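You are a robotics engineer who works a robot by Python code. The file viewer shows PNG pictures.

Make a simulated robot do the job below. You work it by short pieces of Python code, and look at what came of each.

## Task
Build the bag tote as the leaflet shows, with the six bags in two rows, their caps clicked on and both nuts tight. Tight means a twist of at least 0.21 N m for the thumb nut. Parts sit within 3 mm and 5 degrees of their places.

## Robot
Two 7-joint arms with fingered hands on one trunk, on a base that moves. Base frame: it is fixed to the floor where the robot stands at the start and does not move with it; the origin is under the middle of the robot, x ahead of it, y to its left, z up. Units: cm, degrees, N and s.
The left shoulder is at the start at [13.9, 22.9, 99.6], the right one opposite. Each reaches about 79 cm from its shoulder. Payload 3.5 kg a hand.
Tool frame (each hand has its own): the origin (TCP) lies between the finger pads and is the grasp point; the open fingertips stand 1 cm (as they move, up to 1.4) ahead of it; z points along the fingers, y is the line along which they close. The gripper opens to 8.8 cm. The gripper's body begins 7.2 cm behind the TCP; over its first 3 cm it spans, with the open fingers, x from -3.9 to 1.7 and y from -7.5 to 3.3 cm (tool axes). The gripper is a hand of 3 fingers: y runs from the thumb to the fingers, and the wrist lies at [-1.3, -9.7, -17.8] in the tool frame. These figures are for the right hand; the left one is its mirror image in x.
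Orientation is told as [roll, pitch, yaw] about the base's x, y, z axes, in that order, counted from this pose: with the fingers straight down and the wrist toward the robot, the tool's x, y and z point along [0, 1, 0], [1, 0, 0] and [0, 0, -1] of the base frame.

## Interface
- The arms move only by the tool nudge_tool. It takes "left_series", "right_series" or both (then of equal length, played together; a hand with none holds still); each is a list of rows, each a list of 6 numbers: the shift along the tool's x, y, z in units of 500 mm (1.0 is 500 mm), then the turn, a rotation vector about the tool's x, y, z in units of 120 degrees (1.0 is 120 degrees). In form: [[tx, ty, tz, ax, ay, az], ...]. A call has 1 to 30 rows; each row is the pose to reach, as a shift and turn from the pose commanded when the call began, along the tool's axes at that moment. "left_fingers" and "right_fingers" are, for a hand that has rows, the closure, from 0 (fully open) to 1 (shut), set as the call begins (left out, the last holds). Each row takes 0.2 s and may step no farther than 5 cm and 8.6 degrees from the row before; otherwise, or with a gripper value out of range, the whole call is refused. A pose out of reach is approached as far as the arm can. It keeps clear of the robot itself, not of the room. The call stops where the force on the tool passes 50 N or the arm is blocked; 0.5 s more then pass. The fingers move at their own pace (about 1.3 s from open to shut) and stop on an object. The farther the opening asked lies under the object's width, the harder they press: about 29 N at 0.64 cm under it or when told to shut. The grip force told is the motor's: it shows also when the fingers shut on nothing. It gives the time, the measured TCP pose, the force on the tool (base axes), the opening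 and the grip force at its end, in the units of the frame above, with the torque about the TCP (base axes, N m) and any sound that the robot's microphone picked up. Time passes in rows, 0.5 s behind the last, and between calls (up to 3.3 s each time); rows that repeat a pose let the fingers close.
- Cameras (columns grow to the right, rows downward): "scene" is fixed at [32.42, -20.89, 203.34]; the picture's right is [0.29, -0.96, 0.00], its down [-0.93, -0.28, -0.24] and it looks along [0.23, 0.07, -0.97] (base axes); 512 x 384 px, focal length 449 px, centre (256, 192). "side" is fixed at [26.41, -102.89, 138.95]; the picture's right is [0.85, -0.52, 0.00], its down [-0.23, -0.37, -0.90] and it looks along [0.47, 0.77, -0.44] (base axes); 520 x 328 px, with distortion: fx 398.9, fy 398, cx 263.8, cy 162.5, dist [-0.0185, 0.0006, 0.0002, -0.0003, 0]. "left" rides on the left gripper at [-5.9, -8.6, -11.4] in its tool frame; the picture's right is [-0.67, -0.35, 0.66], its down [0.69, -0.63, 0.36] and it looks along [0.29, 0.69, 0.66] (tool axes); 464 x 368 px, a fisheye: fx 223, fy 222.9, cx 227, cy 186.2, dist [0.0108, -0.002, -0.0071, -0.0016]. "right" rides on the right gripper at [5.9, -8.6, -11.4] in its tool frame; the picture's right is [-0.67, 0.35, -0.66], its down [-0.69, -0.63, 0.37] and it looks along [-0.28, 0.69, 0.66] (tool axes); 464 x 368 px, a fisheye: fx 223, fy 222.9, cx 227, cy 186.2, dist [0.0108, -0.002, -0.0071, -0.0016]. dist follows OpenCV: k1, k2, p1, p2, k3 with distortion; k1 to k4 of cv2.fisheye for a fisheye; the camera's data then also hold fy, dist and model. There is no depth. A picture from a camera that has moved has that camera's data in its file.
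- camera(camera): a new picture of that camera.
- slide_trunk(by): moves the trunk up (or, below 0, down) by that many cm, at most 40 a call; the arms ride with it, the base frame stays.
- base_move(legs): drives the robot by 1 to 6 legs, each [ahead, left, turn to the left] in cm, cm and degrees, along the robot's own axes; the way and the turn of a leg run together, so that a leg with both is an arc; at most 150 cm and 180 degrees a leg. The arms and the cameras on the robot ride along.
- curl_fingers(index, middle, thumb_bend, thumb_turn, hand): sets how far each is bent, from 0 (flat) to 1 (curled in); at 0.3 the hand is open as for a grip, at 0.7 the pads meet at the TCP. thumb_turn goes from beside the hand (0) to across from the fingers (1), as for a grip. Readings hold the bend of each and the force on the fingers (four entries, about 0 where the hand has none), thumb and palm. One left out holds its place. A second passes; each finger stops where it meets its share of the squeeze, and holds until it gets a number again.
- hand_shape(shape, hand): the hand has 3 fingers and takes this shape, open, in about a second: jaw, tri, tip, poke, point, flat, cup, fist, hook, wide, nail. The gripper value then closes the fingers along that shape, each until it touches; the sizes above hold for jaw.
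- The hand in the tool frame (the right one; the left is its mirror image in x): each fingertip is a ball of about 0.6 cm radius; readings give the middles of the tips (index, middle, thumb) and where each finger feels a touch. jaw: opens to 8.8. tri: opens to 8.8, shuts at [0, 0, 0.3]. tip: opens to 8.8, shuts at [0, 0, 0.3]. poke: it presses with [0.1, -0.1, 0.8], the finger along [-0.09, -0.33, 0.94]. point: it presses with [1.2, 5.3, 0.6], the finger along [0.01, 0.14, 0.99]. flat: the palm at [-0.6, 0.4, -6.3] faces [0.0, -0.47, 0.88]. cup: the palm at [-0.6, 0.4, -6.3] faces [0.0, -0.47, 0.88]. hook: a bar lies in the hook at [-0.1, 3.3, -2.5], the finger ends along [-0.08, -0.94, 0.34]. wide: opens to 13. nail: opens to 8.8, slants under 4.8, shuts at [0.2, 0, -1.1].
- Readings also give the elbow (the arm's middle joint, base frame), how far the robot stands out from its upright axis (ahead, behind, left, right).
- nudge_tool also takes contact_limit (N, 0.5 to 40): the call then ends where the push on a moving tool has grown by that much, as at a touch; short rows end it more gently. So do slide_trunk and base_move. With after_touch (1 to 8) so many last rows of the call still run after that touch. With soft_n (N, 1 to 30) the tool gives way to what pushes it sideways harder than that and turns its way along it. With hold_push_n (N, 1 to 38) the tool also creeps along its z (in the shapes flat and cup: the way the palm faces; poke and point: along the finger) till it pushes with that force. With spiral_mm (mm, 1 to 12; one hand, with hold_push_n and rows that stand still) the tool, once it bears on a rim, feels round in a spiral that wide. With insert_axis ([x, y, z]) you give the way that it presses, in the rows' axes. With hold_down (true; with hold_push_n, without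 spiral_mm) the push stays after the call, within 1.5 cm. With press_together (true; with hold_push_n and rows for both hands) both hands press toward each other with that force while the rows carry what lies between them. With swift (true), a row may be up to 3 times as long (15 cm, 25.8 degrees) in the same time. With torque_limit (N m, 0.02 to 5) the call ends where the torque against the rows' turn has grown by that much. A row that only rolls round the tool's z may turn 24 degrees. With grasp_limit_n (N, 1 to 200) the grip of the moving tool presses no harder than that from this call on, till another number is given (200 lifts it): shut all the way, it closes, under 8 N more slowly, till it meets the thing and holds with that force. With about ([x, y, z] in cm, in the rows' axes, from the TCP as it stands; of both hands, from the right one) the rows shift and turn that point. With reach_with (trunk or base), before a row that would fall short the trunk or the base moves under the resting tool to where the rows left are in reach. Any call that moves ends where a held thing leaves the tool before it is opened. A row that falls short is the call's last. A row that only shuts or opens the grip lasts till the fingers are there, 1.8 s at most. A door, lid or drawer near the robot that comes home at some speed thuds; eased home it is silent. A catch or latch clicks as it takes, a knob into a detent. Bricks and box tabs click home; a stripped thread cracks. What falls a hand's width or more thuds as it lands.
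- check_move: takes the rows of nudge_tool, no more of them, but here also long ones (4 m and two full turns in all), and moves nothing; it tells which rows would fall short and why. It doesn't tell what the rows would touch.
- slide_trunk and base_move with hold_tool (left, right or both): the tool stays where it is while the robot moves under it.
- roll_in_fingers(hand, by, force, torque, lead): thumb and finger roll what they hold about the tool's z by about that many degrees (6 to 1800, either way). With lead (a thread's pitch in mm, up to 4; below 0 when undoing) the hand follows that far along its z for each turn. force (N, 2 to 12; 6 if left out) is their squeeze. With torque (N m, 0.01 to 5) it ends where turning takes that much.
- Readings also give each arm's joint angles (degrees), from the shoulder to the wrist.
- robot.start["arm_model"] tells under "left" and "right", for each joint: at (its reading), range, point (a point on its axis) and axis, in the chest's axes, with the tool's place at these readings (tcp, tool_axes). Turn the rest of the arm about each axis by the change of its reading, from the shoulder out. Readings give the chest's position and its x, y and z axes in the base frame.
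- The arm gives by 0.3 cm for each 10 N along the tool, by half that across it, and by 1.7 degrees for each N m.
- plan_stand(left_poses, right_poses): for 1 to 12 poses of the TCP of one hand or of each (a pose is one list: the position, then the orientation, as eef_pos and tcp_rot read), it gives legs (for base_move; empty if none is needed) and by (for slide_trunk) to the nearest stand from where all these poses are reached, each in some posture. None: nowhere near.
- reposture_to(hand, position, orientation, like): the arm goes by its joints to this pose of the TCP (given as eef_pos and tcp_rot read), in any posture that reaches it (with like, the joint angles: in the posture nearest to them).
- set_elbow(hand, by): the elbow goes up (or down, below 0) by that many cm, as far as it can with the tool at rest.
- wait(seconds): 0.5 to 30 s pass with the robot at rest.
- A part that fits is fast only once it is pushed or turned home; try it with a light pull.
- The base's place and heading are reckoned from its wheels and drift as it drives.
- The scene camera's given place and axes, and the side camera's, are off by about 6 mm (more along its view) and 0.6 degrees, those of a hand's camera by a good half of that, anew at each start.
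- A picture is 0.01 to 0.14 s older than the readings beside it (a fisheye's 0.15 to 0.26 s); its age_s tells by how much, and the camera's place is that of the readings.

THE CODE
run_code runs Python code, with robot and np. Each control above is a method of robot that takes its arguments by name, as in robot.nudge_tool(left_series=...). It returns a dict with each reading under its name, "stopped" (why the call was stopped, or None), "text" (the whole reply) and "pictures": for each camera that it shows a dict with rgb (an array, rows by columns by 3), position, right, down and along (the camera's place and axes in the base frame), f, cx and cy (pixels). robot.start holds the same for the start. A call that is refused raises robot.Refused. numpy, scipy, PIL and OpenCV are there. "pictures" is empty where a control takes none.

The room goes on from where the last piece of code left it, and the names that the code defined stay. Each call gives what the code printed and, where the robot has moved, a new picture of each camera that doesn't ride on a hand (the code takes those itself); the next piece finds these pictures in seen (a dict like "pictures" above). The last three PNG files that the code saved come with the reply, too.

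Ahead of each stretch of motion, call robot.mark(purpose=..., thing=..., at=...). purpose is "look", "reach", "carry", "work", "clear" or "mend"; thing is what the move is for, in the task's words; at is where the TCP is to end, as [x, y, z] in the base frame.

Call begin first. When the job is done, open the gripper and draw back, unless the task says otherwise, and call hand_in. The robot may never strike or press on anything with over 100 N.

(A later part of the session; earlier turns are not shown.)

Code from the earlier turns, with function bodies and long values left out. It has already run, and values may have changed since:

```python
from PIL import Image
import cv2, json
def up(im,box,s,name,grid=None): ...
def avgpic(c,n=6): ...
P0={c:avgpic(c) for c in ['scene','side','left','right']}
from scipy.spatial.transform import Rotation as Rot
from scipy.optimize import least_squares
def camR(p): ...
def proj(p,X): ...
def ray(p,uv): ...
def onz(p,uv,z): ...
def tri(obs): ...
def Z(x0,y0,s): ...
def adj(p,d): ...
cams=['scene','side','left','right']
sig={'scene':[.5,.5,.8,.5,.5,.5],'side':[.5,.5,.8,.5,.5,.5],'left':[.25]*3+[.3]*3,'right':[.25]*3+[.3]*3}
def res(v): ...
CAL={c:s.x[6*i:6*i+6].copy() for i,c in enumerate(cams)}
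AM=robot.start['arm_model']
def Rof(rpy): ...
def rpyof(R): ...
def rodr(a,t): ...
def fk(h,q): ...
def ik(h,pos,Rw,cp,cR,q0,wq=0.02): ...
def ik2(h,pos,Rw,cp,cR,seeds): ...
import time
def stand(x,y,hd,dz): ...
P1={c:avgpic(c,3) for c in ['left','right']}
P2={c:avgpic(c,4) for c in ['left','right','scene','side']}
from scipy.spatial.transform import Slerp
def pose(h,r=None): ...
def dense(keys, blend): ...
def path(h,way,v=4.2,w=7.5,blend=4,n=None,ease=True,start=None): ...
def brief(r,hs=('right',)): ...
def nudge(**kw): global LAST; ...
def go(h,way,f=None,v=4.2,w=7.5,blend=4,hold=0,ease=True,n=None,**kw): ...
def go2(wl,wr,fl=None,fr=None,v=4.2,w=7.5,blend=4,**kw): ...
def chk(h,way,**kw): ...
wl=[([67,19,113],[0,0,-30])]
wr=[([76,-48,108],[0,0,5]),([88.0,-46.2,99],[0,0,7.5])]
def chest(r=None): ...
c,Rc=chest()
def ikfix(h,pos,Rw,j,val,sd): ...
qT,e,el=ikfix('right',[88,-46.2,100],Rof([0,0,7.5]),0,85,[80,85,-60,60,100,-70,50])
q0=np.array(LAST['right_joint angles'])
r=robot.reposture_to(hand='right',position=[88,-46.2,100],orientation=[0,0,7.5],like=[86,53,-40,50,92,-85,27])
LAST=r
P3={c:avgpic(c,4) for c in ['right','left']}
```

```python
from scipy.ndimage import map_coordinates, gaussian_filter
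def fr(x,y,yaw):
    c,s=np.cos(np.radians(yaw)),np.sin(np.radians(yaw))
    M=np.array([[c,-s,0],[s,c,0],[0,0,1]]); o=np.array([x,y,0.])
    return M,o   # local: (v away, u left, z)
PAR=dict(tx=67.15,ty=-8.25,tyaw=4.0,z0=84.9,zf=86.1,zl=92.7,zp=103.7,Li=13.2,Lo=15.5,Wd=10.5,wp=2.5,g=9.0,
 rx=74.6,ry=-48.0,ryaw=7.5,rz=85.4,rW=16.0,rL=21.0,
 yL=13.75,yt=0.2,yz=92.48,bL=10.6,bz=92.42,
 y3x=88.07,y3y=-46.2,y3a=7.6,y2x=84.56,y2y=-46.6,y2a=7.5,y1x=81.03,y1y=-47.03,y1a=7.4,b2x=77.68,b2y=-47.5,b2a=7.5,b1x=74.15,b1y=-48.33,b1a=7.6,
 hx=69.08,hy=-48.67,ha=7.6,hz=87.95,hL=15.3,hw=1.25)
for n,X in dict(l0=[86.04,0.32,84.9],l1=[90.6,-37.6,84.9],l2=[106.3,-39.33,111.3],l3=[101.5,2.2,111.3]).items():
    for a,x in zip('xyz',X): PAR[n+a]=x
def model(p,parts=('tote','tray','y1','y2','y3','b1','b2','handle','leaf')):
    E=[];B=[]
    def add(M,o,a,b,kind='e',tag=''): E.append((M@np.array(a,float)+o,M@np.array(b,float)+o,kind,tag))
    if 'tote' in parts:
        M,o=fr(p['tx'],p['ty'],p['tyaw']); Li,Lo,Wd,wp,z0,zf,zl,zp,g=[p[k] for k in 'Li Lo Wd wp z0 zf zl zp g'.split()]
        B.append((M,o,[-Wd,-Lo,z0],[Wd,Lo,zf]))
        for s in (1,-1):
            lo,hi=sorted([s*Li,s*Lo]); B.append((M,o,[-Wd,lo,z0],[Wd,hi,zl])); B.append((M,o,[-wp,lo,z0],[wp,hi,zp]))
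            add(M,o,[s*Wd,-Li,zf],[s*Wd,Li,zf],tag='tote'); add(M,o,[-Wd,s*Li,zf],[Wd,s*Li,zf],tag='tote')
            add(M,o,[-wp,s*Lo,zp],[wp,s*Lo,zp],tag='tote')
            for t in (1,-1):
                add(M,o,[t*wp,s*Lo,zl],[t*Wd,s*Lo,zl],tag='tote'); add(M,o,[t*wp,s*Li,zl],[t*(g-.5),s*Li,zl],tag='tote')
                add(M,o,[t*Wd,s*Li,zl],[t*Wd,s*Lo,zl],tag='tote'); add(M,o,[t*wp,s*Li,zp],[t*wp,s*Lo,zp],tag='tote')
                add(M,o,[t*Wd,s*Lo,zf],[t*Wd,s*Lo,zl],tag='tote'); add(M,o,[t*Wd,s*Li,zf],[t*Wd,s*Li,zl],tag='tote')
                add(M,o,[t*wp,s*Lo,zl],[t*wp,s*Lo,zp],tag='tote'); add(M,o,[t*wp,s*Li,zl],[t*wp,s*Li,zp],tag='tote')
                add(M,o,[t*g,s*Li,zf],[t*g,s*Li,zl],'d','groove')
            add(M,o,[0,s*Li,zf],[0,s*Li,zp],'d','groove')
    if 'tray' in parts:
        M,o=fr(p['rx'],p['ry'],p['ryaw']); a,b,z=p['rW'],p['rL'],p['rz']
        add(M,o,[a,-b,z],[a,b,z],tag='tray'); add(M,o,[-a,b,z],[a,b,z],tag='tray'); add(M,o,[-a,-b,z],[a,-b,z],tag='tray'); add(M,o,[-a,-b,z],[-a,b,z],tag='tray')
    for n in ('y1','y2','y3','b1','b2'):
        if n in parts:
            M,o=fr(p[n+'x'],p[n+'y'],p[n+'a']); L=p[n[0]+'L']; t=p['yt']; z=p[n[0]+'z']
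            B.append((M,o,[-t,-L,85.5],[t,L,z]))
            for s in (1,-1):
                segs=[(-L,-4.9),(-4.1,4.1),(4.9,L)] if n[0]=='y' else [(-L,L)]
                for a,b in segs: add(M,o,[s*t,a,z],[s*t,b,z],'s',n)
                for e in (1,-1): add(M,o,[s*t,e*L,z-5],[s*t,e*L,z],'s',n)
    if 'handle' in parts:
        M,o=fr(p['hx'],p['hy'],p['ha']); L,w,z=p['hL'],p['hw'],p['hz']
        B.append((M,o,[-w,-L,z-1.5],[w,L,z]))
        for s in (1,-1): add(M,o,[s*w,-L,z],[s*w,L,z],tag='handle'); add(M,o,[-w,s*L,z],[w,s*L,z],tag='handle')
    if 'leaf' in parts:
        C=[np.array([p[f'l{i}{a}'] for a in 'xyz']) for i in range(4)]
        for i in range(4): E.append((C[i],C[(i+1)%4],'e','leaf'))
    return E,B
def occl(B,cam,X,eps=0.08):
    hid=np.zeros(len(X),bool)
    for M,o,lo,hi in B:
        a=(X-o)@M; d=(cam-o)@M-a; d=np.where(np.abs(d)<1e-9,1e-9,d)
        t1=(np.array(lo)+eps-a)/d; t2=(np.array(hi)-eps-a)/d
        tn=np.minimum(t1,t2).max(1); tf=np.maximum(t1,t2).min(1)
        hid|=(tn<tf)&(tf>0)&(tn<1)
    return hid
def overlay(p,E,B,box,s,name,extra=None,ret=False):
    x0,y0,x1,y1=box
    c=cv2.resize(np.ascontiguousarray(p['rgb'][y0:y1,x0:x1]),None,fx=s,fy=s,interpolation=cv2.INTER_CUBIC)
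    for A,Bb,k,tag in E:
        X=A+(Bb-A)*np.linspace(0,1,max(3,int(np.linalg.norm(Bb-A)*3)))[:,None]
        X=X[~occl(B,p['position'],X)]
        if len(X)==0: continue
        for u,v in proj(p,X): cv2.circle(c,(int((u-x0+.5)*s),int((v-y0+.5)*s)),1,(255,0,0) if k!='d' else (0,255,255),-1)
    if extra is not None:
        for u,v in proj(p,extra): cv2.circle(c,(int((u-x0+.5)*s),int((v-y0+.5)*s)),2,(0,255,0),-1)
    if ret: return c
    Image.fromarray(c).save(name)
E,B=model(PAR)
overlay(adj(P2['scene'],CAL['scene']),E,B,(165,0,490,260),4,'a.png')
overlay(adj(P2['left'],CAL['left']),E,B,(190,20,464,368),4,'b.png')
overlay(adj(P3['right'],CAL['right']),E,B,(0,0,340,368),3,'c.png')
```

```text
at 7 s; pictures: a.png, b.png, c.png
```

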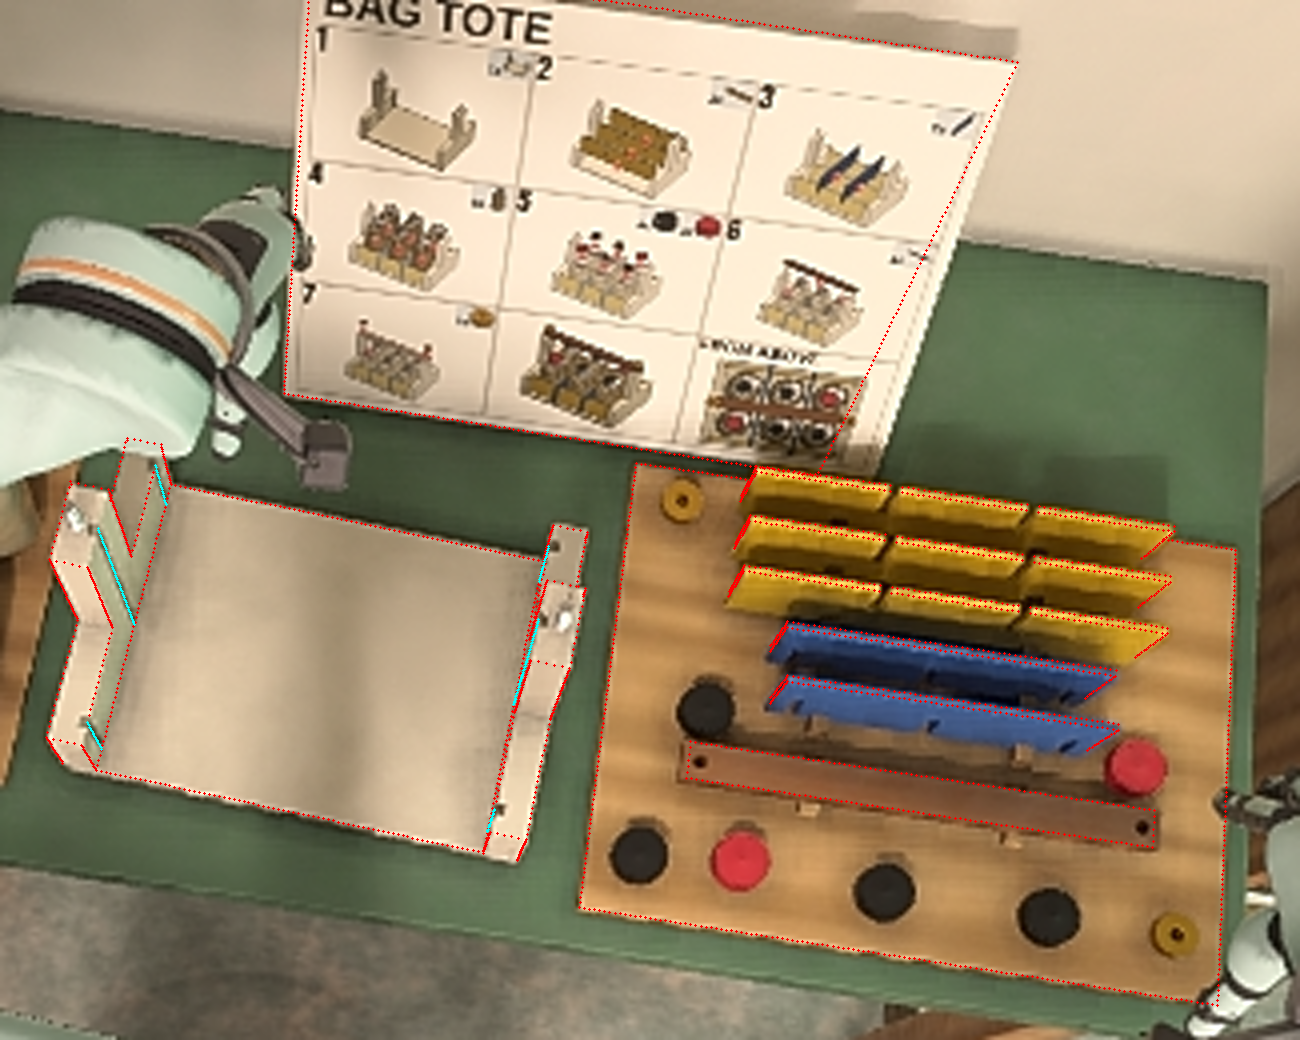

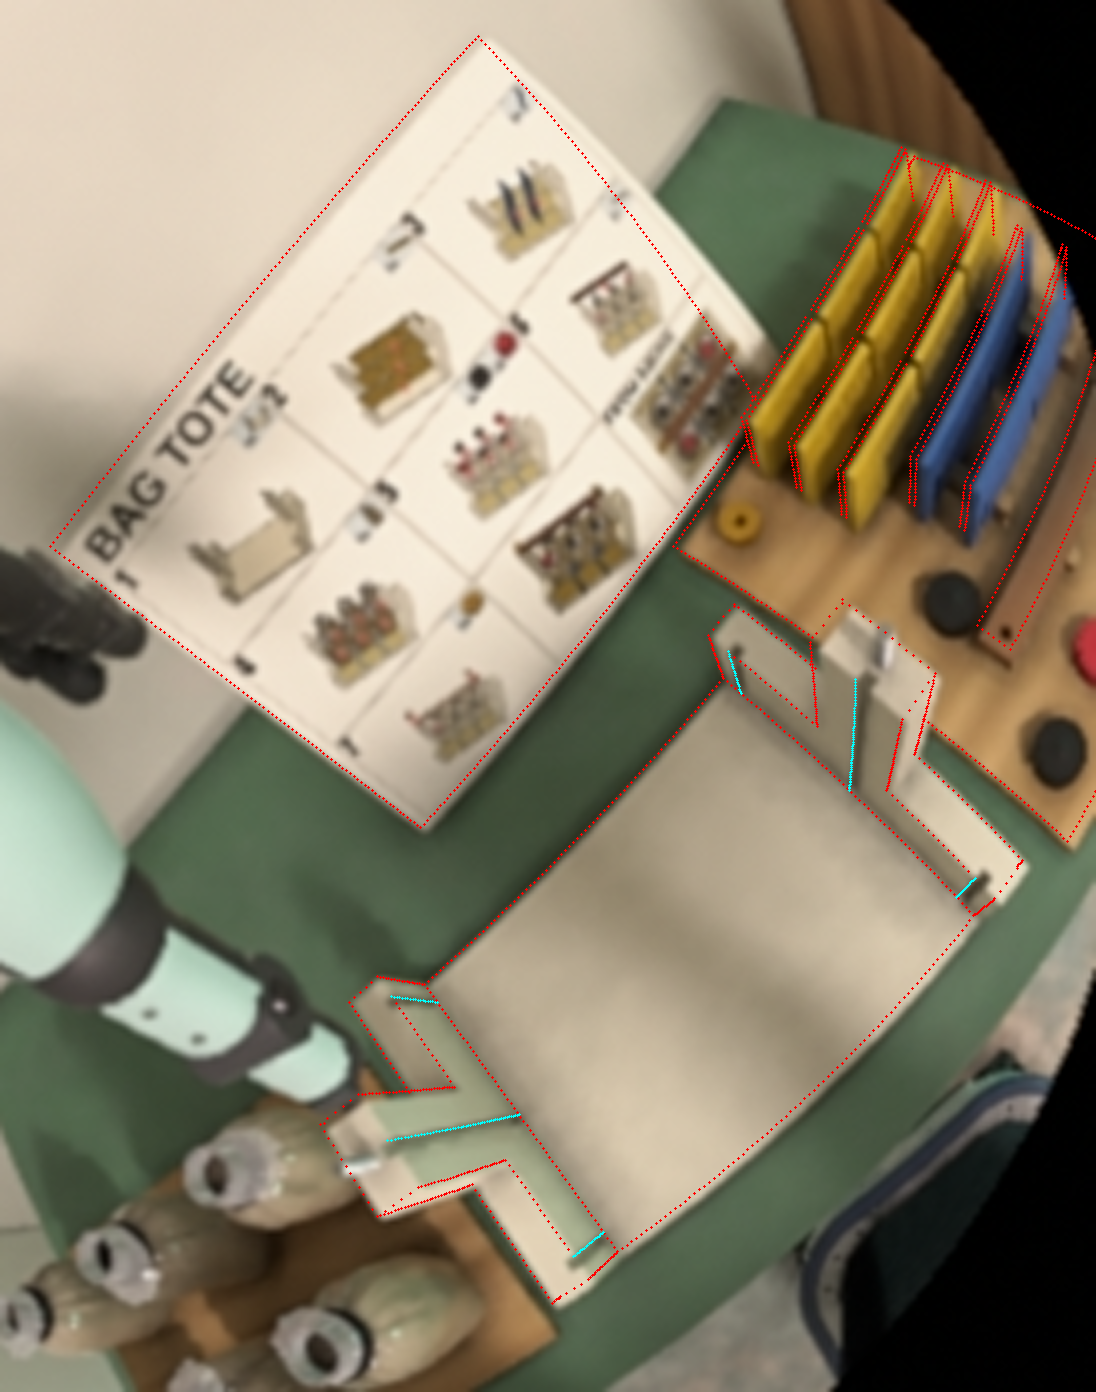

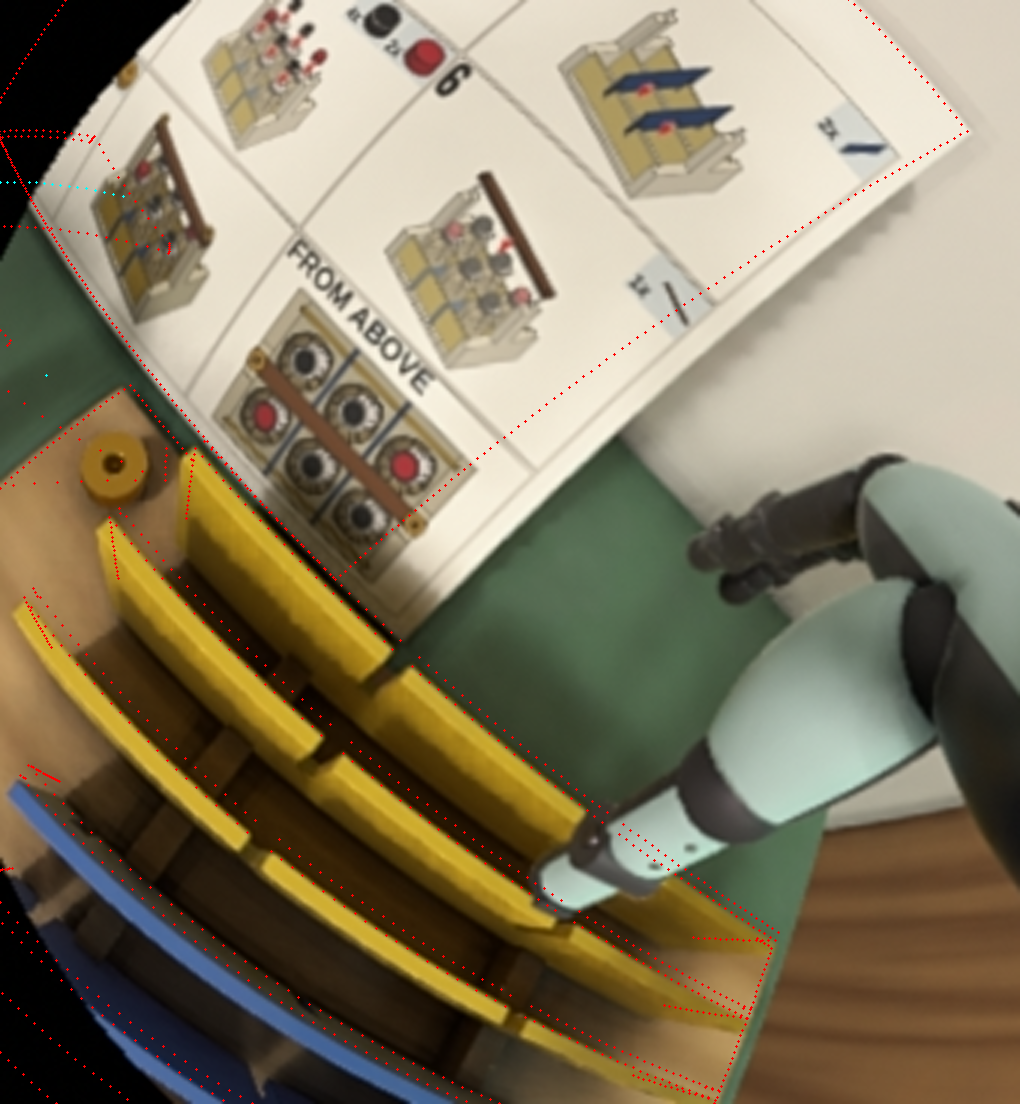

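```python
PAR.update(l1x=90.8,l1y=-41.2,l1z=84.9,hL=15.7,hy=-48.6)
for c_ in cams:
    for i in range(6): PAR[f'{c_}{i}']=CAL[c_][i]
PAR.update(dx=0,dy=0,da=0)
polyR=np.array([(225,180),(295,148),(345,165),(385,195),(440,172),(464,172),(464,368),(345,368),(342,298),(312,250),(260,280),(215,303),(180,308),(172,290),(195,265),(232,243),(240,205)])
def handmask(c,extra=()):
    m=np.zeros((368,464),np.uint8)
    for P in [polyR]+[np.array(e) for e in extra]:
        P=P.copy()
        if c=='left': P[:,0]=456-P[:,0]; P[:,1]-=3; P[P[:,0]<0,0]=0; P[P[:,1]>360,1]=368
        cv2.fillPoly(m,[P.astype(np.int32)],1)
    m=cv2.dilate(m,np.ones((9,9),np.uint8))
    yy,xx=np.mgrid[:368,:464]
    return (m>0)|(np.hypot(xx-230,yy-185)>238)
def polymask(shape,polys):
    m=np.zeros(shape[:2],np.uint8)
    for P in polys: cv2.fillPoly(m,[np.array(P,np.int32)],1)
    return m>0
IMS={}
ALL=('tote','tray','y1','y2','y3','b1','b2','handle','leaf')
def addim(name,c,p,mask=None,pre=False,parts=ALL,init=None):
    if mask is None: mask=handmask(c)
    IMS[name]=dict(c=c,p=p,mask=mask,pre=pre,parts=parts,f=np.stack([gaussian_filter(p['rgb'][...,k].astype(float),0.6) for k in range(3)],-1))
    for i in range(6): PAR[f'{name}_{i}']=0.0
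def camof(name,p=None):
    p=p or PAR; I=IMS[name]; c=I['c']
    q=adj(I['p'],np.array([p[f'{c}{i}'] for i in range(6)]))
    if c in('left','right'):
        q=adj(q,np.array([p[f'{name}_{i}'] for i in range(6)]))
        if I['pre']:
            M,o=fr(p['dx'],p['dy'],p['da']); piv=np.array([15.7,-12,0])
            q['position']=M@(q['position']-piv)+piv+o
            for k in('right','down','along'): q[k]=M@q[k]
    return q
addim('sc','scene',P0['scene'],polymask((384,512),[[(0,0),(176,100),(176,200),(160,230),(0,384)]]))
addim('sd','side',P2['side'],polymask((328,520),[[(205,0),(305,0),(305,75),(205,80)]]))
addim('l0','left',P0['left'],pre=True); addim('r0','right',P0['right'],pre=True)
addim('l1','left',P1['left'],pre=True); addim('r1','right',P1['right'],pre=True)
addim('l2','left',P2['left']); addim('r2','right',P2['right']); addim('r3','right',P3['right'])
def measure(name,rng,mdl=None):
    mdl=mdl or model
    I=IMS[name]; q=camof(name); E,B=mdl(PAR,I['parts']); out=[]
    H,Wd=I['mask'].shape; offs=np.arange(-rng-1.5,rng+1.51,0.25)
    for ei,(A,Bb,kind,tag) in enumerate(E):
        ends=proj(q,A+(Bb-A)*np.linspace(0,1,8)[:,None]); Lp=np.linalg.norm(np.diff(ends,axis=0),axis=1).sum()
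        if not Lp>=7: continue
        n=int(min(Lp/3.0,24)); t=np.linspace(2.5/Lp,1-2.5/Lp,max(n,2))
        X=A+(Bb-A)*t[:,None]; uv=proj(q,X); d=proj(q,X+(Bb-A)*1e-3)-uv; d/=np.linalg.norm(d,axis=1)[:,None]; nr=np.c_[-d[:,1],d[:,0]]
        ok=(uv[:,0]>4)&(uv[:,0]<Wd-5)&(uv[:,1]>4)&(uv[:,1]<H-5)&((X-q['position'])@q['along']>0)&~occl(B,q['position'],X)
        if kind=='s':
            vd=X-q['position']; dist=np.linalg.norm(vd,axis=1); sd=np.cross(vd,Bb-A); sd/=np.linalg.norm(sd,axis=1)[:,None]
            own=[b for b in B if np.all((A-b[1])@b[0]>np.array(b[2])-.01)&np.all((A-b[1])@b[0]<np.array(b[3])+.01)]
            sil=~occl(own,q['position'],X+vd/dist[:,None]*3,eps=0.005)
            ok&=sil
        for i in np.where(ok)[0]:
            if I['mask'][int(uv[i,1]),int(uv[i,0])]: continue
            G=uv[i]+offs[:,None,None]*nr[i]+np.array([-1,0,1])[None,:,None]*d[i]
            prof=np.stack([map_coordinates(I['f'][...,k],[G[...,1],G[...,0]],order=1,mode='nearest').mean(1) for k in range(3)],-1)
            if kind=='d':
                g=prof.mean(1); sc=np.zeros(len(offs)); sc[6:-6]=(g[:-12]+g[12:])/2-g[6:-6]; thr=6
            else:
                sc=np.zeros(len(offs)); sc[3:-3]=np.linalg.norm(prof[6:]-prof[:-6],axis=1); thr=14
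            sc2=sc*np.exp(-0.5*(offs/(rng*1.0))**2); sc2[:6]=0; sc2[-6:]=0
            j=int(np.argmax(sc2))
            while 6<j<len(offs)-7 and max(sc[j-1],sc[j+1])>sc[j]: j+=1 if sc[j+1]>sc[j-1] else -1
            if j<=6 or j>=len(offs)-7 or sc[j]<thr: continue
            a,b,c_=sc[j-1:j+2]; o=offs[j]+0.25*0.5*(a-c_)/(a-2*b+c_-1e-9)
            out.append((ei,t[i],*(uv[i]+o*nr[i]),*nr[i],min(1,sc[j]/(3*thr))))
    return np.array(out).reshape(-1,7)
PTS=[]  # (image, fn(PAR)->xyz, uv, sigma)
def prior(k):
    if k in('dx','dy'): return 0,0.4
    if k=='da': return 0,0.4
    for c in cams:
        if k[:-1]==c: return 0,sig[c][int(k[-1])]
    if '_' in k: return 0,(0.04 if int(k[-1])<3 else 0.1)
    return None
def solve(ims,free,rngs=(4,3,2,1.5),mdl=None,verbose=True):
    mdl=mdl or model
    for rng in rngs:
        Ms={n:measure(n,rng,mdl) for n in ims}
        x0=np.array([PAR[k] for k in free]); pri=[prior(k) or (PAR[k],1.0) for k in free]; mu,sg=np.array(pri).T
        def f(x,split=False):
            p=dict(PAR); p.update(zip(free,x)); r=[]; cache={}
            for n in ims:
                m=Ms[n]; parts=IMS[n]['parts']
                if parts not in cache:
                    E,_=mdl(p,parts); cache[parts]=(np.array([e[0] for e in E]),np.array([e[1] for e in E]))
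                A,Bb=cache[parts]; ei=m[:,0].astype(int); X=A[ei]+(Bb[ei]-A[ei])*m[:,1:2]
                q=camof(n,p); e=((proj(q,X)-m[:,2:4])*m[:,4:6]).sum(1)
                r.append(e if split else e*m[:,6]/0.6)
                if not split:
                    for nn,fn,uv,s_ in PTS:
                        if nn==n: r.append((proj(q,fn(p))[0]-uv)/s_)
            if split: return r
            r=np.concatenate(r); k=0.7
            r=np.sign(r)*k*np.sqrt(np.log1p((r/k)**2))
            return np.r_[r,(x-mu)/sg]
        s=least_squares(f,x0,max_nfev=8,x_scale=0.1)
        PAR.update(zip(free,s.x))
    if verbose: print({n:(len(e),round(float(np.median(np.abs(e))),2)) for n,e in zip(ims,f(s.x,True)) if len(e)})
    return dict(zip(free,np.sqrt(np.diag(np.linalg.inv(s.jac.T@s.jac)))))
def show(keys,sd=None): print(', '.join(f"{k}={PAR[k]:.2f}"+(f"±{sd[k]:.2f}" if sd and k in sd else '') for k in keys))
GEO=[k for k in PAR if '_' not in k and k!='z0']
t=time.time()
ims=list(IMS); free=GEO+[f'{n}_{i}' for n in ims if IMS[n]['c'] in('left','right') for i in range(6)]
sd=solve(ims,free,rngs=(4,3,2)); print(time.time()-t)
show(GEO,sd)
for n in ims: print(n,np.array([PAR[f'{n}_{i}'] for i in range(6)]))
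E,B=model(PAR)
overlay(camof('l2'),E,B,(190,20,464,368),4,'b.png')
overlay(camof('r3'),E,B,(0,0,340,368),3,'c.png')
```

```text
{'sc': (625, 0.14), 'sd': (588, 0.15), 'l0': (490, 0.16), 'r0': (488, 0.13), 'l1': (513, 0.17), 'r1': (491, 0.2), 'l2': (522, 0.12), 'r2': (470, 0.1), 'r3': (262, 0.07)}
14.614335060119629
tx=66.90±0.15, ty=-8.28±0.14, tyaw=3.94±0.11, zf=85.72±0.16, zl=92.47±0.16, zp=103.55±0.15, Li=13.22±0.03, Lo=15.55±0.03, Wd=10.71±0.02, wp=2.39±0.01, g=9.03±0.03, rx=74.00±0.15, ry=-48.06±0.15, ryaw=7.37±0.12, rz=85.31±0.16, rW=16.10±0.03, rL=21.10±0.04, yL=13.85±0.04, yt=0.11±0.02, yz=92.49±0.16, bL=10.67±0.04, bz=92.31±0.16, y3x=87.58±0.15, y3y=-46.27±0.16, y3a=7.32±0.13, y2x=84.11±0.15, y2y=-46.72±0.16, y2a=7.31±0.13, y1x=80.63±0.15, y1y=-47.18±0.16, y1a=7.29±0.13, b2x=77.31±0.15, b2y=-47.65±0.16, b2a=7.25±0.18, b1x=73.80±0.15, b1y=-48.29±0.16, b1a=7.35±0.19, hx=68.35±0.15, hy=-48.63±0.16, ha=6.86±0.18, hz=87.88±0.17, hL=15.84±0.05, hw=1.45±0.02, l0x=85.56±0.17, l0y=0.40±0.16, l0z=84.75±0.18, l1x=90.95±0.16, l1y=-41.58±0.16, l1z=84.84±0.18, l2x=105.83±0.17, l2y=-39.57±0.17, l2z=111.15±0.16, l3x=100.31±0.19, l3y=2.16±0.17, l3z=111.11±0.17, scene0=0.10±0.22, scene1=-0.16±0.25, scene2=0.41±0.21, scene3=0.15±0.11, scene4=0.24±0.09, scene5=0.65±0.11, side0=-0.17±0.23, side1=0.17±0.19, side2=-0.52±0.22, side3=-0.22±0.08, side4=-0.06±0.11, side5=-0.05±0.07, left0=0.19±0.15, left1=0.12±0.15, left2=0.00±0.15, left3=-0.32±0.10, left4=0.09±0.09, left5=0.31±0.10, right0=0.06±0.15, right1=-0.33±0.15, right2=-0.06±0.15, right3=-0.04±0.10, right4=-0.23±0.08, right5=0.10±0.10, dx=-0.58±0.07, dy=0.12±0.09, da=-0.16±0.08
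sc [0. 0. 0. 0. 0. 0.]
sd [0. 0. 0. 0. 0. 0.]
l0 [ 0.05 -0.05  0.09 -0.01 -0.03  0.01]
r0 [ 0.   -0.04  0.02  0.08 -0.01  0.09]
l1 [-0.05  0.06 -0.1   0.01  0.03  0.04]
r1 [ 0.04  0.02 -0.04  0.08  0.14  0.05]
l2 [ 0.01 -0.01  0.02 -0.03  0.01 -0.02]
r2 [-0.03  0.01  0.04 -0.09 -0.09 -0.12]
r3 [-0.01  0.01 -0.02 -0.07 -0.06 -0.01]
at 7 s; pictures: b.png, c.png
```

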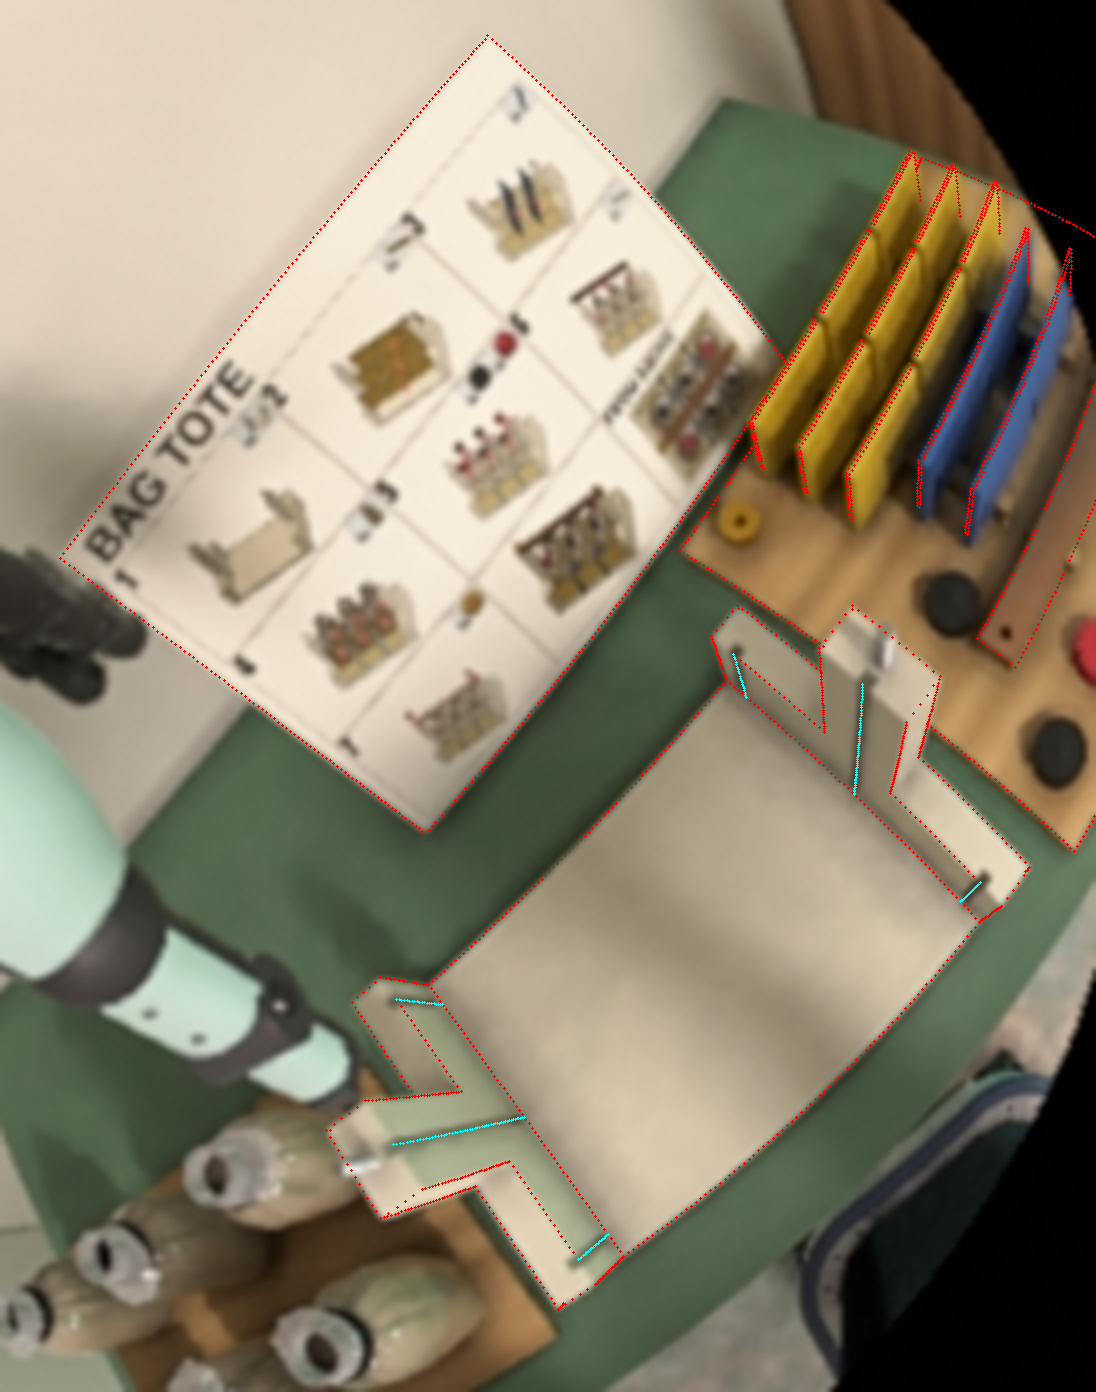

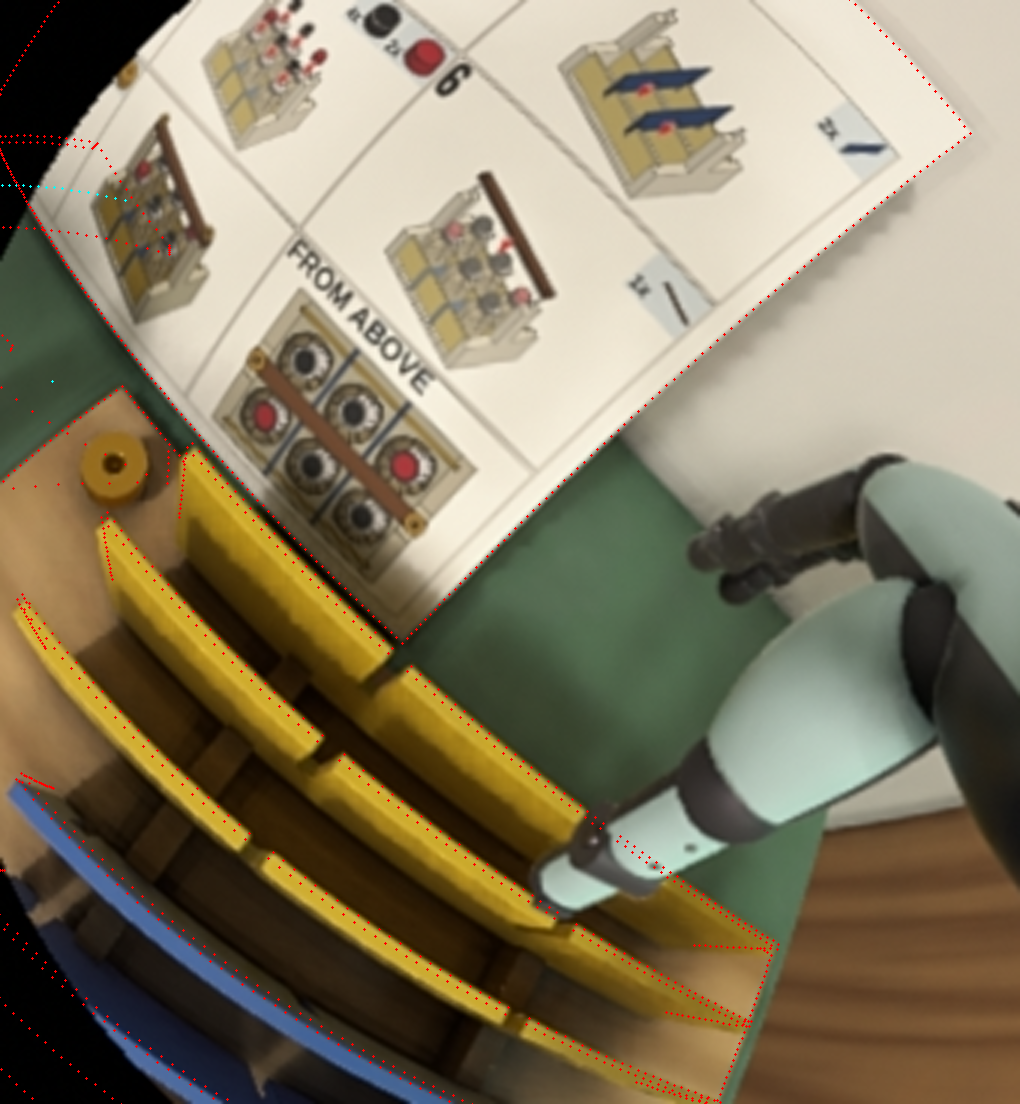

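```python
PAR['yt']=0.2; GEO=[k for k in GEO if k!='yt']
free=GEO+[f'{n}_{i}' for n in ims if IMS[n]['c'] in('left','right') for i in range(6)]
sd=solve(ims,free,rngs=(2,1.5)); show([k for k in GEO if k[0] in 'tyb'],sd)
robot.mark(purpose='reach',thing='yellow board (far one in the rack)',at=[PAR['y3x'],PAR['y3y'],94.5])
r=go2([([67,19,113],[0,0,-30])],[([PAR['y3x'],PAR['y3y'],94.5],[0,0,7.3])],fr=0.8)
print(r['right_fingertips'])
P4={c:avgpic(c,4) for c in ['right','left']}; S4=r
addim('l4','left',P4['left']); addim('r4','right',P4['right'],mask=handmask('right',[[(180,215),(230,195),(300,150),(312,250),(230,280),(185,250)]]))
E,B=model(PAR)
def tips(h,r=None):
    r=r or LAST; p,R=pose(h,r); return p+np.array(r[h+'_fingertips'])@R.T
overlay(camof('l4'),E,B,(130,0,464,368),3,'b.png',extra=tips('left'))
overlay(camof('r4'),E,B,(0,60,400,368),3,'c.png',extra=tips('right'))
```

```text
{'sc': (616, 0.12), 'sd': (580, 0.14), 'l0': (479, 0.15), 'r0': (460, 0.12), 'l1': (499, 0.17), 'r1': (467, 0.18), 'l2': (523, 0.1), 'r2': (461, 0.1), 'r3': (270, 0.09)}
tx=66.89±0.15, ty=-8.33±0.14, tyaw=3.95±0.11, yL=13.78±0.03, yz=92.56±0.16, bL=10.62±0.03, bz=92.48±0.16, y3x=87.48±0.15, y3y=-46.26±0.16, y3a=7.31±0.13, y2x=84.01±0.15, y2y=-46.66±0.16, y2a=7.32±0.13, y1x=80.55±0.15, y1y=-47.12±0.16, y1a=7.31±0.13, b2x=77.12±0.15, b2y=-47.62±0.16, b2a=7.49±0.18, b1x=73.65±0.15, b1y=-48.28±0.16, b1a=7.30±0.19
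t=10.2 stopped=None
 left: pos [66.94, 19.13, 113.02] rot [-0.2, 0.0, -30.0] F [0.3, 1.0, 0.1] T [-0.02, 0.01, -0.01] w 8.75 grip 0.0 ff [0.0, 0.0, 0.0, 0.0, 0.1, 0.0] q [107.2, 96.3, -66.9, 101.8, 135.0, -85.5, 29.7]
 right: pos [87.37, -46.12, 94.54] rot [0.0, -0.1, 7.2] F [0.8, 0.7, 0.5] T [-0.01, 0.03, 0.03] w 1.78 grip 0.1 ff [0.0, 0.1, 0.0, 0.1, 0.0, 0.0] q [77.3, 54.1, -36.9, 57.6, 87.8, -80.6, 29.6]
  >> left joints allow a turn about the tool's z of: [40.0, -130.0] | right joints allow a turn about the tool's z of: [80.0, -30.0]
[[0.51, 1.52, 0.33], [-0.92, 1.5, 0.32], [-0.07, -1.42, 0.26]]
at 10 s; pictures: scene, side, b.png, c.png
```

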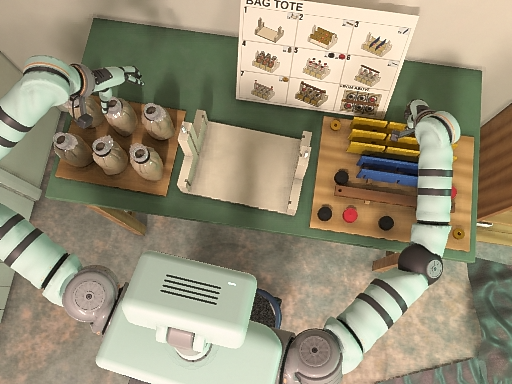

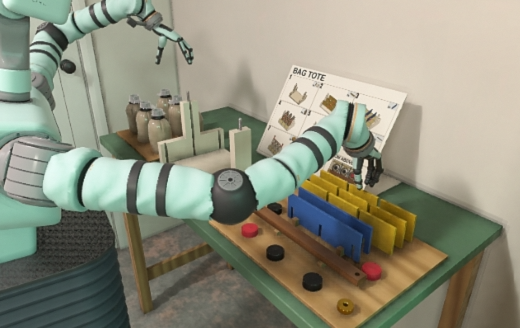

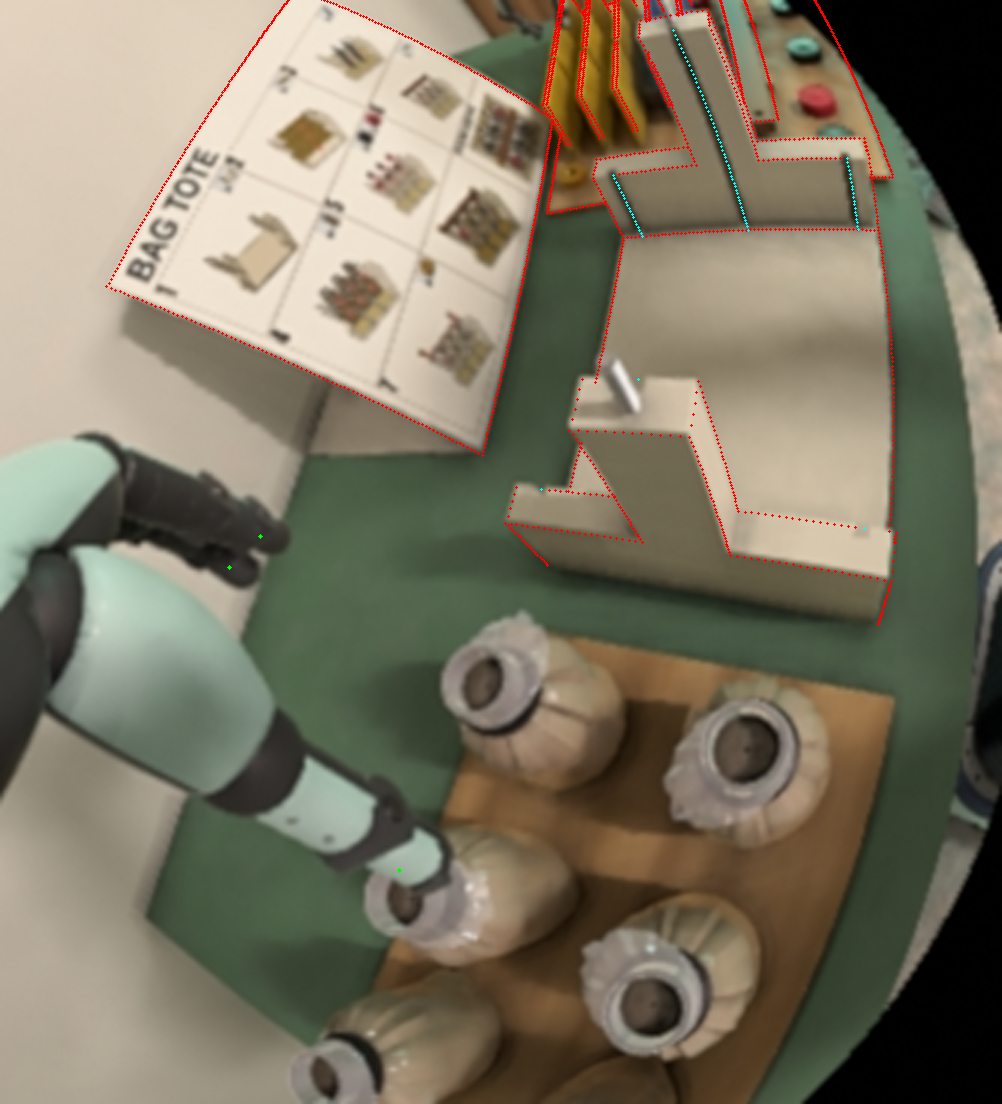

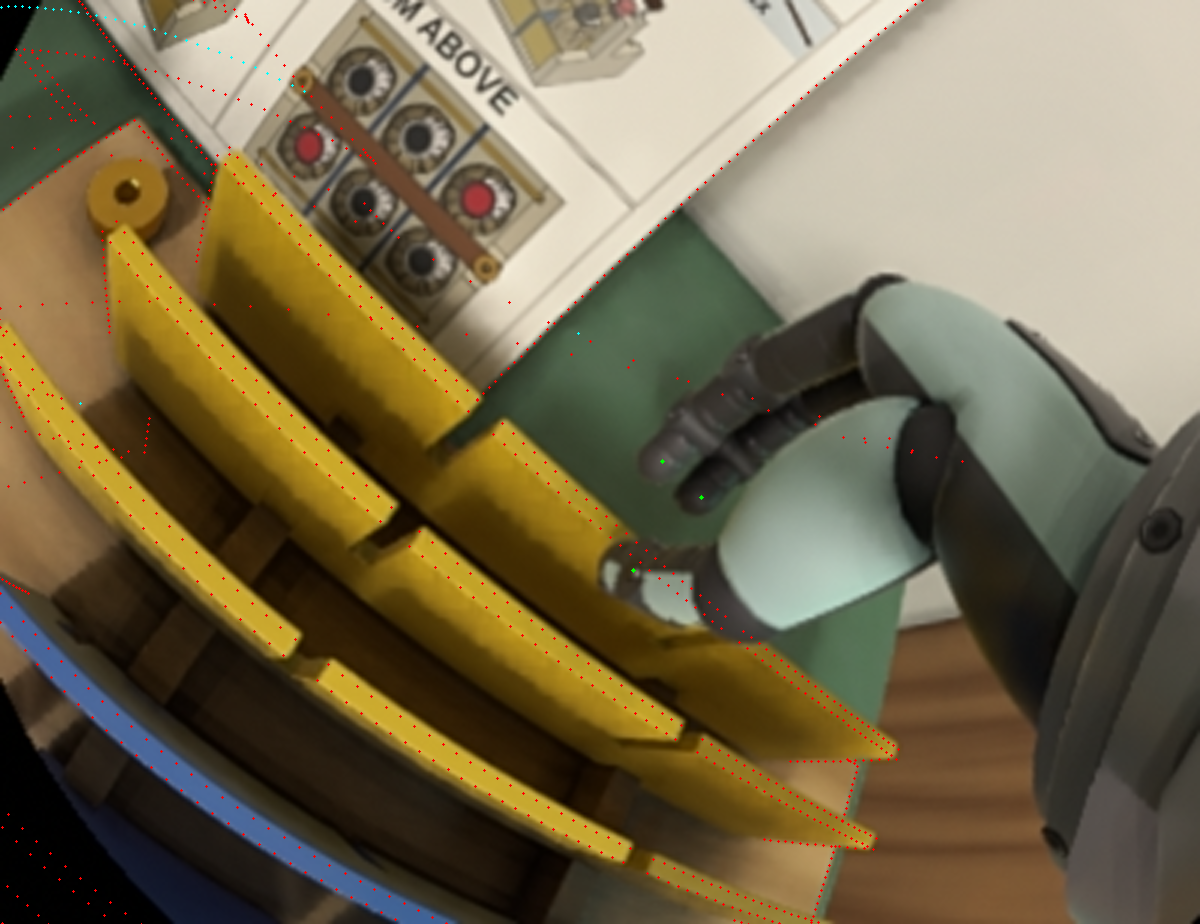

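```python
import inspect
def measure(name,rng,mdl=None):
    mdl=mdl or model
    I=IMS[name]; q=camof(name); E,B=mdl(PAR,I['parts']); out=[]
    H,Wd=I['mask'].shape; offs=np.arange(-rng-1.5,rng+1.51,0.25)
    for ei,(A,Bb,kind,tag) in enumerate(E):
        ends=proj(q,A+(Bb-A)*np.linspace(0,1,8)[:,None]); Lp=np.linalg.norm(np.diff(ends,axis=0),axis=1).sum()
        if not Lp>=7: continue
        n=int(min(Lp/3.0,24)); t=np.linspace(2.5/Lp,1-2.5/Lp,max(n,2))
        X=A+(Bb-A)*t[:,None]; uv=proj(q,X); d=proj(q,X+(Bb-A)*1e-3)-uv; d/=np.linalg.norm(d,axis=1)[:,None]; nr=np.c_[-d[:,1],d[:,0]]
        vd=X-q['position']; dist=np.linalg.norm(vd,axis=1)
        ok=(uv[:,0]>4)&(uv[:,0]<Wd-5)&(uv[:,1]>4)&(uv[:,1]<H-5)&(vd@q['along']>0.4*dist)&~occl(B,q['position'],X,eps=0.03)
        if kind=='s':
            own=[b for b in B if np.all((A-b[1])@b[0]>np.array(b[2])-.01)&np.all((A-b[1])@b[0]<np.array(b[3])+.01)]
            sil=~occl(own,q['position'],X+vd/dist[:,None]*3,eps=0.005)
            if own and abs((Bb-A)[2])<0.3*np.linalg.norm(Bb-A):
                wpx=np.abs(((proj(q,X+own[0][0][:,0]*0.45)-uv)*nr).sum(1)); sil|=wpx>4.0
            ok&=sil
        for i in np.where(ok)[0]:
            if I['mask'][int(uv[i,1]),int(uv[i,0])]: continue
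            G=uv[i]+offs[:,None,None]*nr[i]+np.array([-1,0,1])[None,:,None]*d[i]
            prof=np.stack([map_coordinates(I['f'][...,k],[G[...,1],G[...,0]],order=1,mode='nearest').mean(1) for k in range(3)],-1)
            if kind=='d':
                g=prof.mean(1); sc=np.zeros(len(offs)); sc[6:-6]=(g[:-12]+g[12:])/2-g[6:-6]; thr=6
            else:
                sc=np.zeros(len(offs)); sc[3:-3]=np.linalg.norm(prof[6:]-prof[:-6],axis=1); thr=11
            sc2=sc*np.exp(-0.5*(offs/(rng*1.0))**2); sc2[:6]=0; sc2[-6:]=0
            j=int(np.argmax(sc2))
            while 6<j<len(offs)-7 and max(sc[j-1],sc[j+1])>sc[j]: j+=1 if sc[j+1]>sc[j-1] else -1
            if j<=6 or j>=len(offs)-7 or sc[j]<thr: continue
            a,b,c_=sc[j-1:j+2]; o=offs[j]+0.25*0.5*(a-c_)/(a-2*b+c_-1e-9)
            out.append((ei,t[i],*(uv[i]+o*nr[i]),*nr[i],min(1,sc[j]/(3*thr))))
    return np.array(out).reshape(-1,7)
IMS['l4']['mask']|=polymask((368,464),[[(330,0),(464,0),(464,50),(330,50)]])
PAR['yt']=0.25; GEO.append('yt')
def allfree(ims): return [f'{n}_{i}' for n in ims if IMS[n]['c'] in('left','right') for i in range(6)]
ims=list(IMS); sd=solve(ims,GEO+allfree(ims),rngs=(2,1.5,1.5)); show(GEO,sd)
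for n in ims: print(n,np.array([PAR[f'{n}_{i}'] for i in range(6)]))
sdp=avgpic('side',4)
up(sdp['rgb'],(310,90,420,220),8,'a.png',10)
up(P4['left']['rgb'],(290,100,440,215),8,'b.png',10)
```

```text
{'sc': (620, 0.12), 'sd': (583, 0.12), 'l0': (481, 0.14), 'r0': (466, 0.12), 'l1': (502, 0.17), 'r1': (476, 0.19), 'l2': (522, 0.1), 'r2': (465, 0.1), 'r3': (465, 0.12), 'l4': (366, 0.14), 'r4': (409, 0.1)}
tx=66.78±0.10, ty=-8.57±0.10, tyaw=3.86±0.09, zf=85.90±0.15, zl=92.59±0.15, zp=103.62±0.15, Li=13.19±0.02, Lo=15.51±0.02, Wd=10.66±0.02, wp=2.37±0.01, g=9.01±0.03, rx=73.80±0.13, ry=-48.25±0.12, ryaw=7.28±0.10, rz=85.45±0.15, rW=16.08±0.03, rL=21.03±0.03, yL=13.63±0.03, yz=92.45±0.15, bL=10.55±0.03, bz=92.44±0.15, y3x=87.29±0.13, y3y=-46.49±0.12, y3a=7.25±0.10, y2x=83.82±0.13, y2y=-46.96±0.12, y2a=7.27±0.10, y1x=80.33±0.13, y1y=-47.35±0.13, y1a=7.27±0.10, b2x=76.86±0.13, b2y=-47.84±0.12, b2a=7.38±0.14, b1x=73.40±0.13, b1y=-48.53±0.13, b1a=7.17±0.17, hx=68.23±0.13, hy=-48.86±0.13, ha=6.80±0.15, hz=87.97±0.16, hL=15.77±0.05, hw=1.40±0.02, l0x=85.36±0.11, l0y=0.02±0.10, l0z=84.94±0.17, l1x=90.73±0.13, l1y=-41.80±0.12, l1z=85.08±0.17, l2x=105.56±0.13, l2y=-39.84±0.12, l2z=111.19±0.15, l3x=100.19±0.12, l3y=1.82±0.10, l3z=111.21±0.15, scene0=0.27±0.21, scene1=0.10±0.23, scene2=0.55±0.20, scene3=0.21±0.10, scene4=0.28±0.09, scene5=0.70±0.09, side0=-0.33±0.22, side1=0.26±0.18, side2=-0.51±0.19, side3=-0.19±0.07, side4=0.02±0.09, side5=0.03±0.06, left0=0.34±0.12, left1=0.06±0.12, left2=-0.21±0.13, left3=-0.27±0.08, left4=0.14±0.07, left5=0.33±0.08, right0=0.13±0.13, right1=-0.07±0.12, right2=-0.12±0.13, right3=-0.06±0.08, right4=-0.26±0.07, right5=0.13±0.08, dx=-0.47±0.05, dy=0.11±0.07, da=-0.23±0.07, yt=0.31±0.00
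sc [0. 0. 0. 0. 0. 0.]
sd [0. 0. 0. 0. 0. 0.]
l0 [ 0.06 -0.05  0.1  -0.02 -0.03  0.02]
r0 [ 0.01 -0.05  0.02  0.13  0.    0.11]
l1 [-0.05  0.06 -0.1   0.01  0.03  0.05]
r1 [ 0.04  0.02 -0.06  0.1   0.15  0.07]
l2 [ 0.03 -0.02  0.05  0.02  0.01 -0.04]
r2 [-0.03 -0.    0.06 -0.08 -0.04 -0.07]
r3 [ 0.02 -0.02  0.03 -0.04 -0.05  0.  ]
l4 [-0.03  0.01 -0.05 -0.04  0.    0.  ]
r4 [-0.03  0.06 -0.05 -0.11 -0.1  -0.1 ]
at 10 s; pictures: a.png, b.png
```

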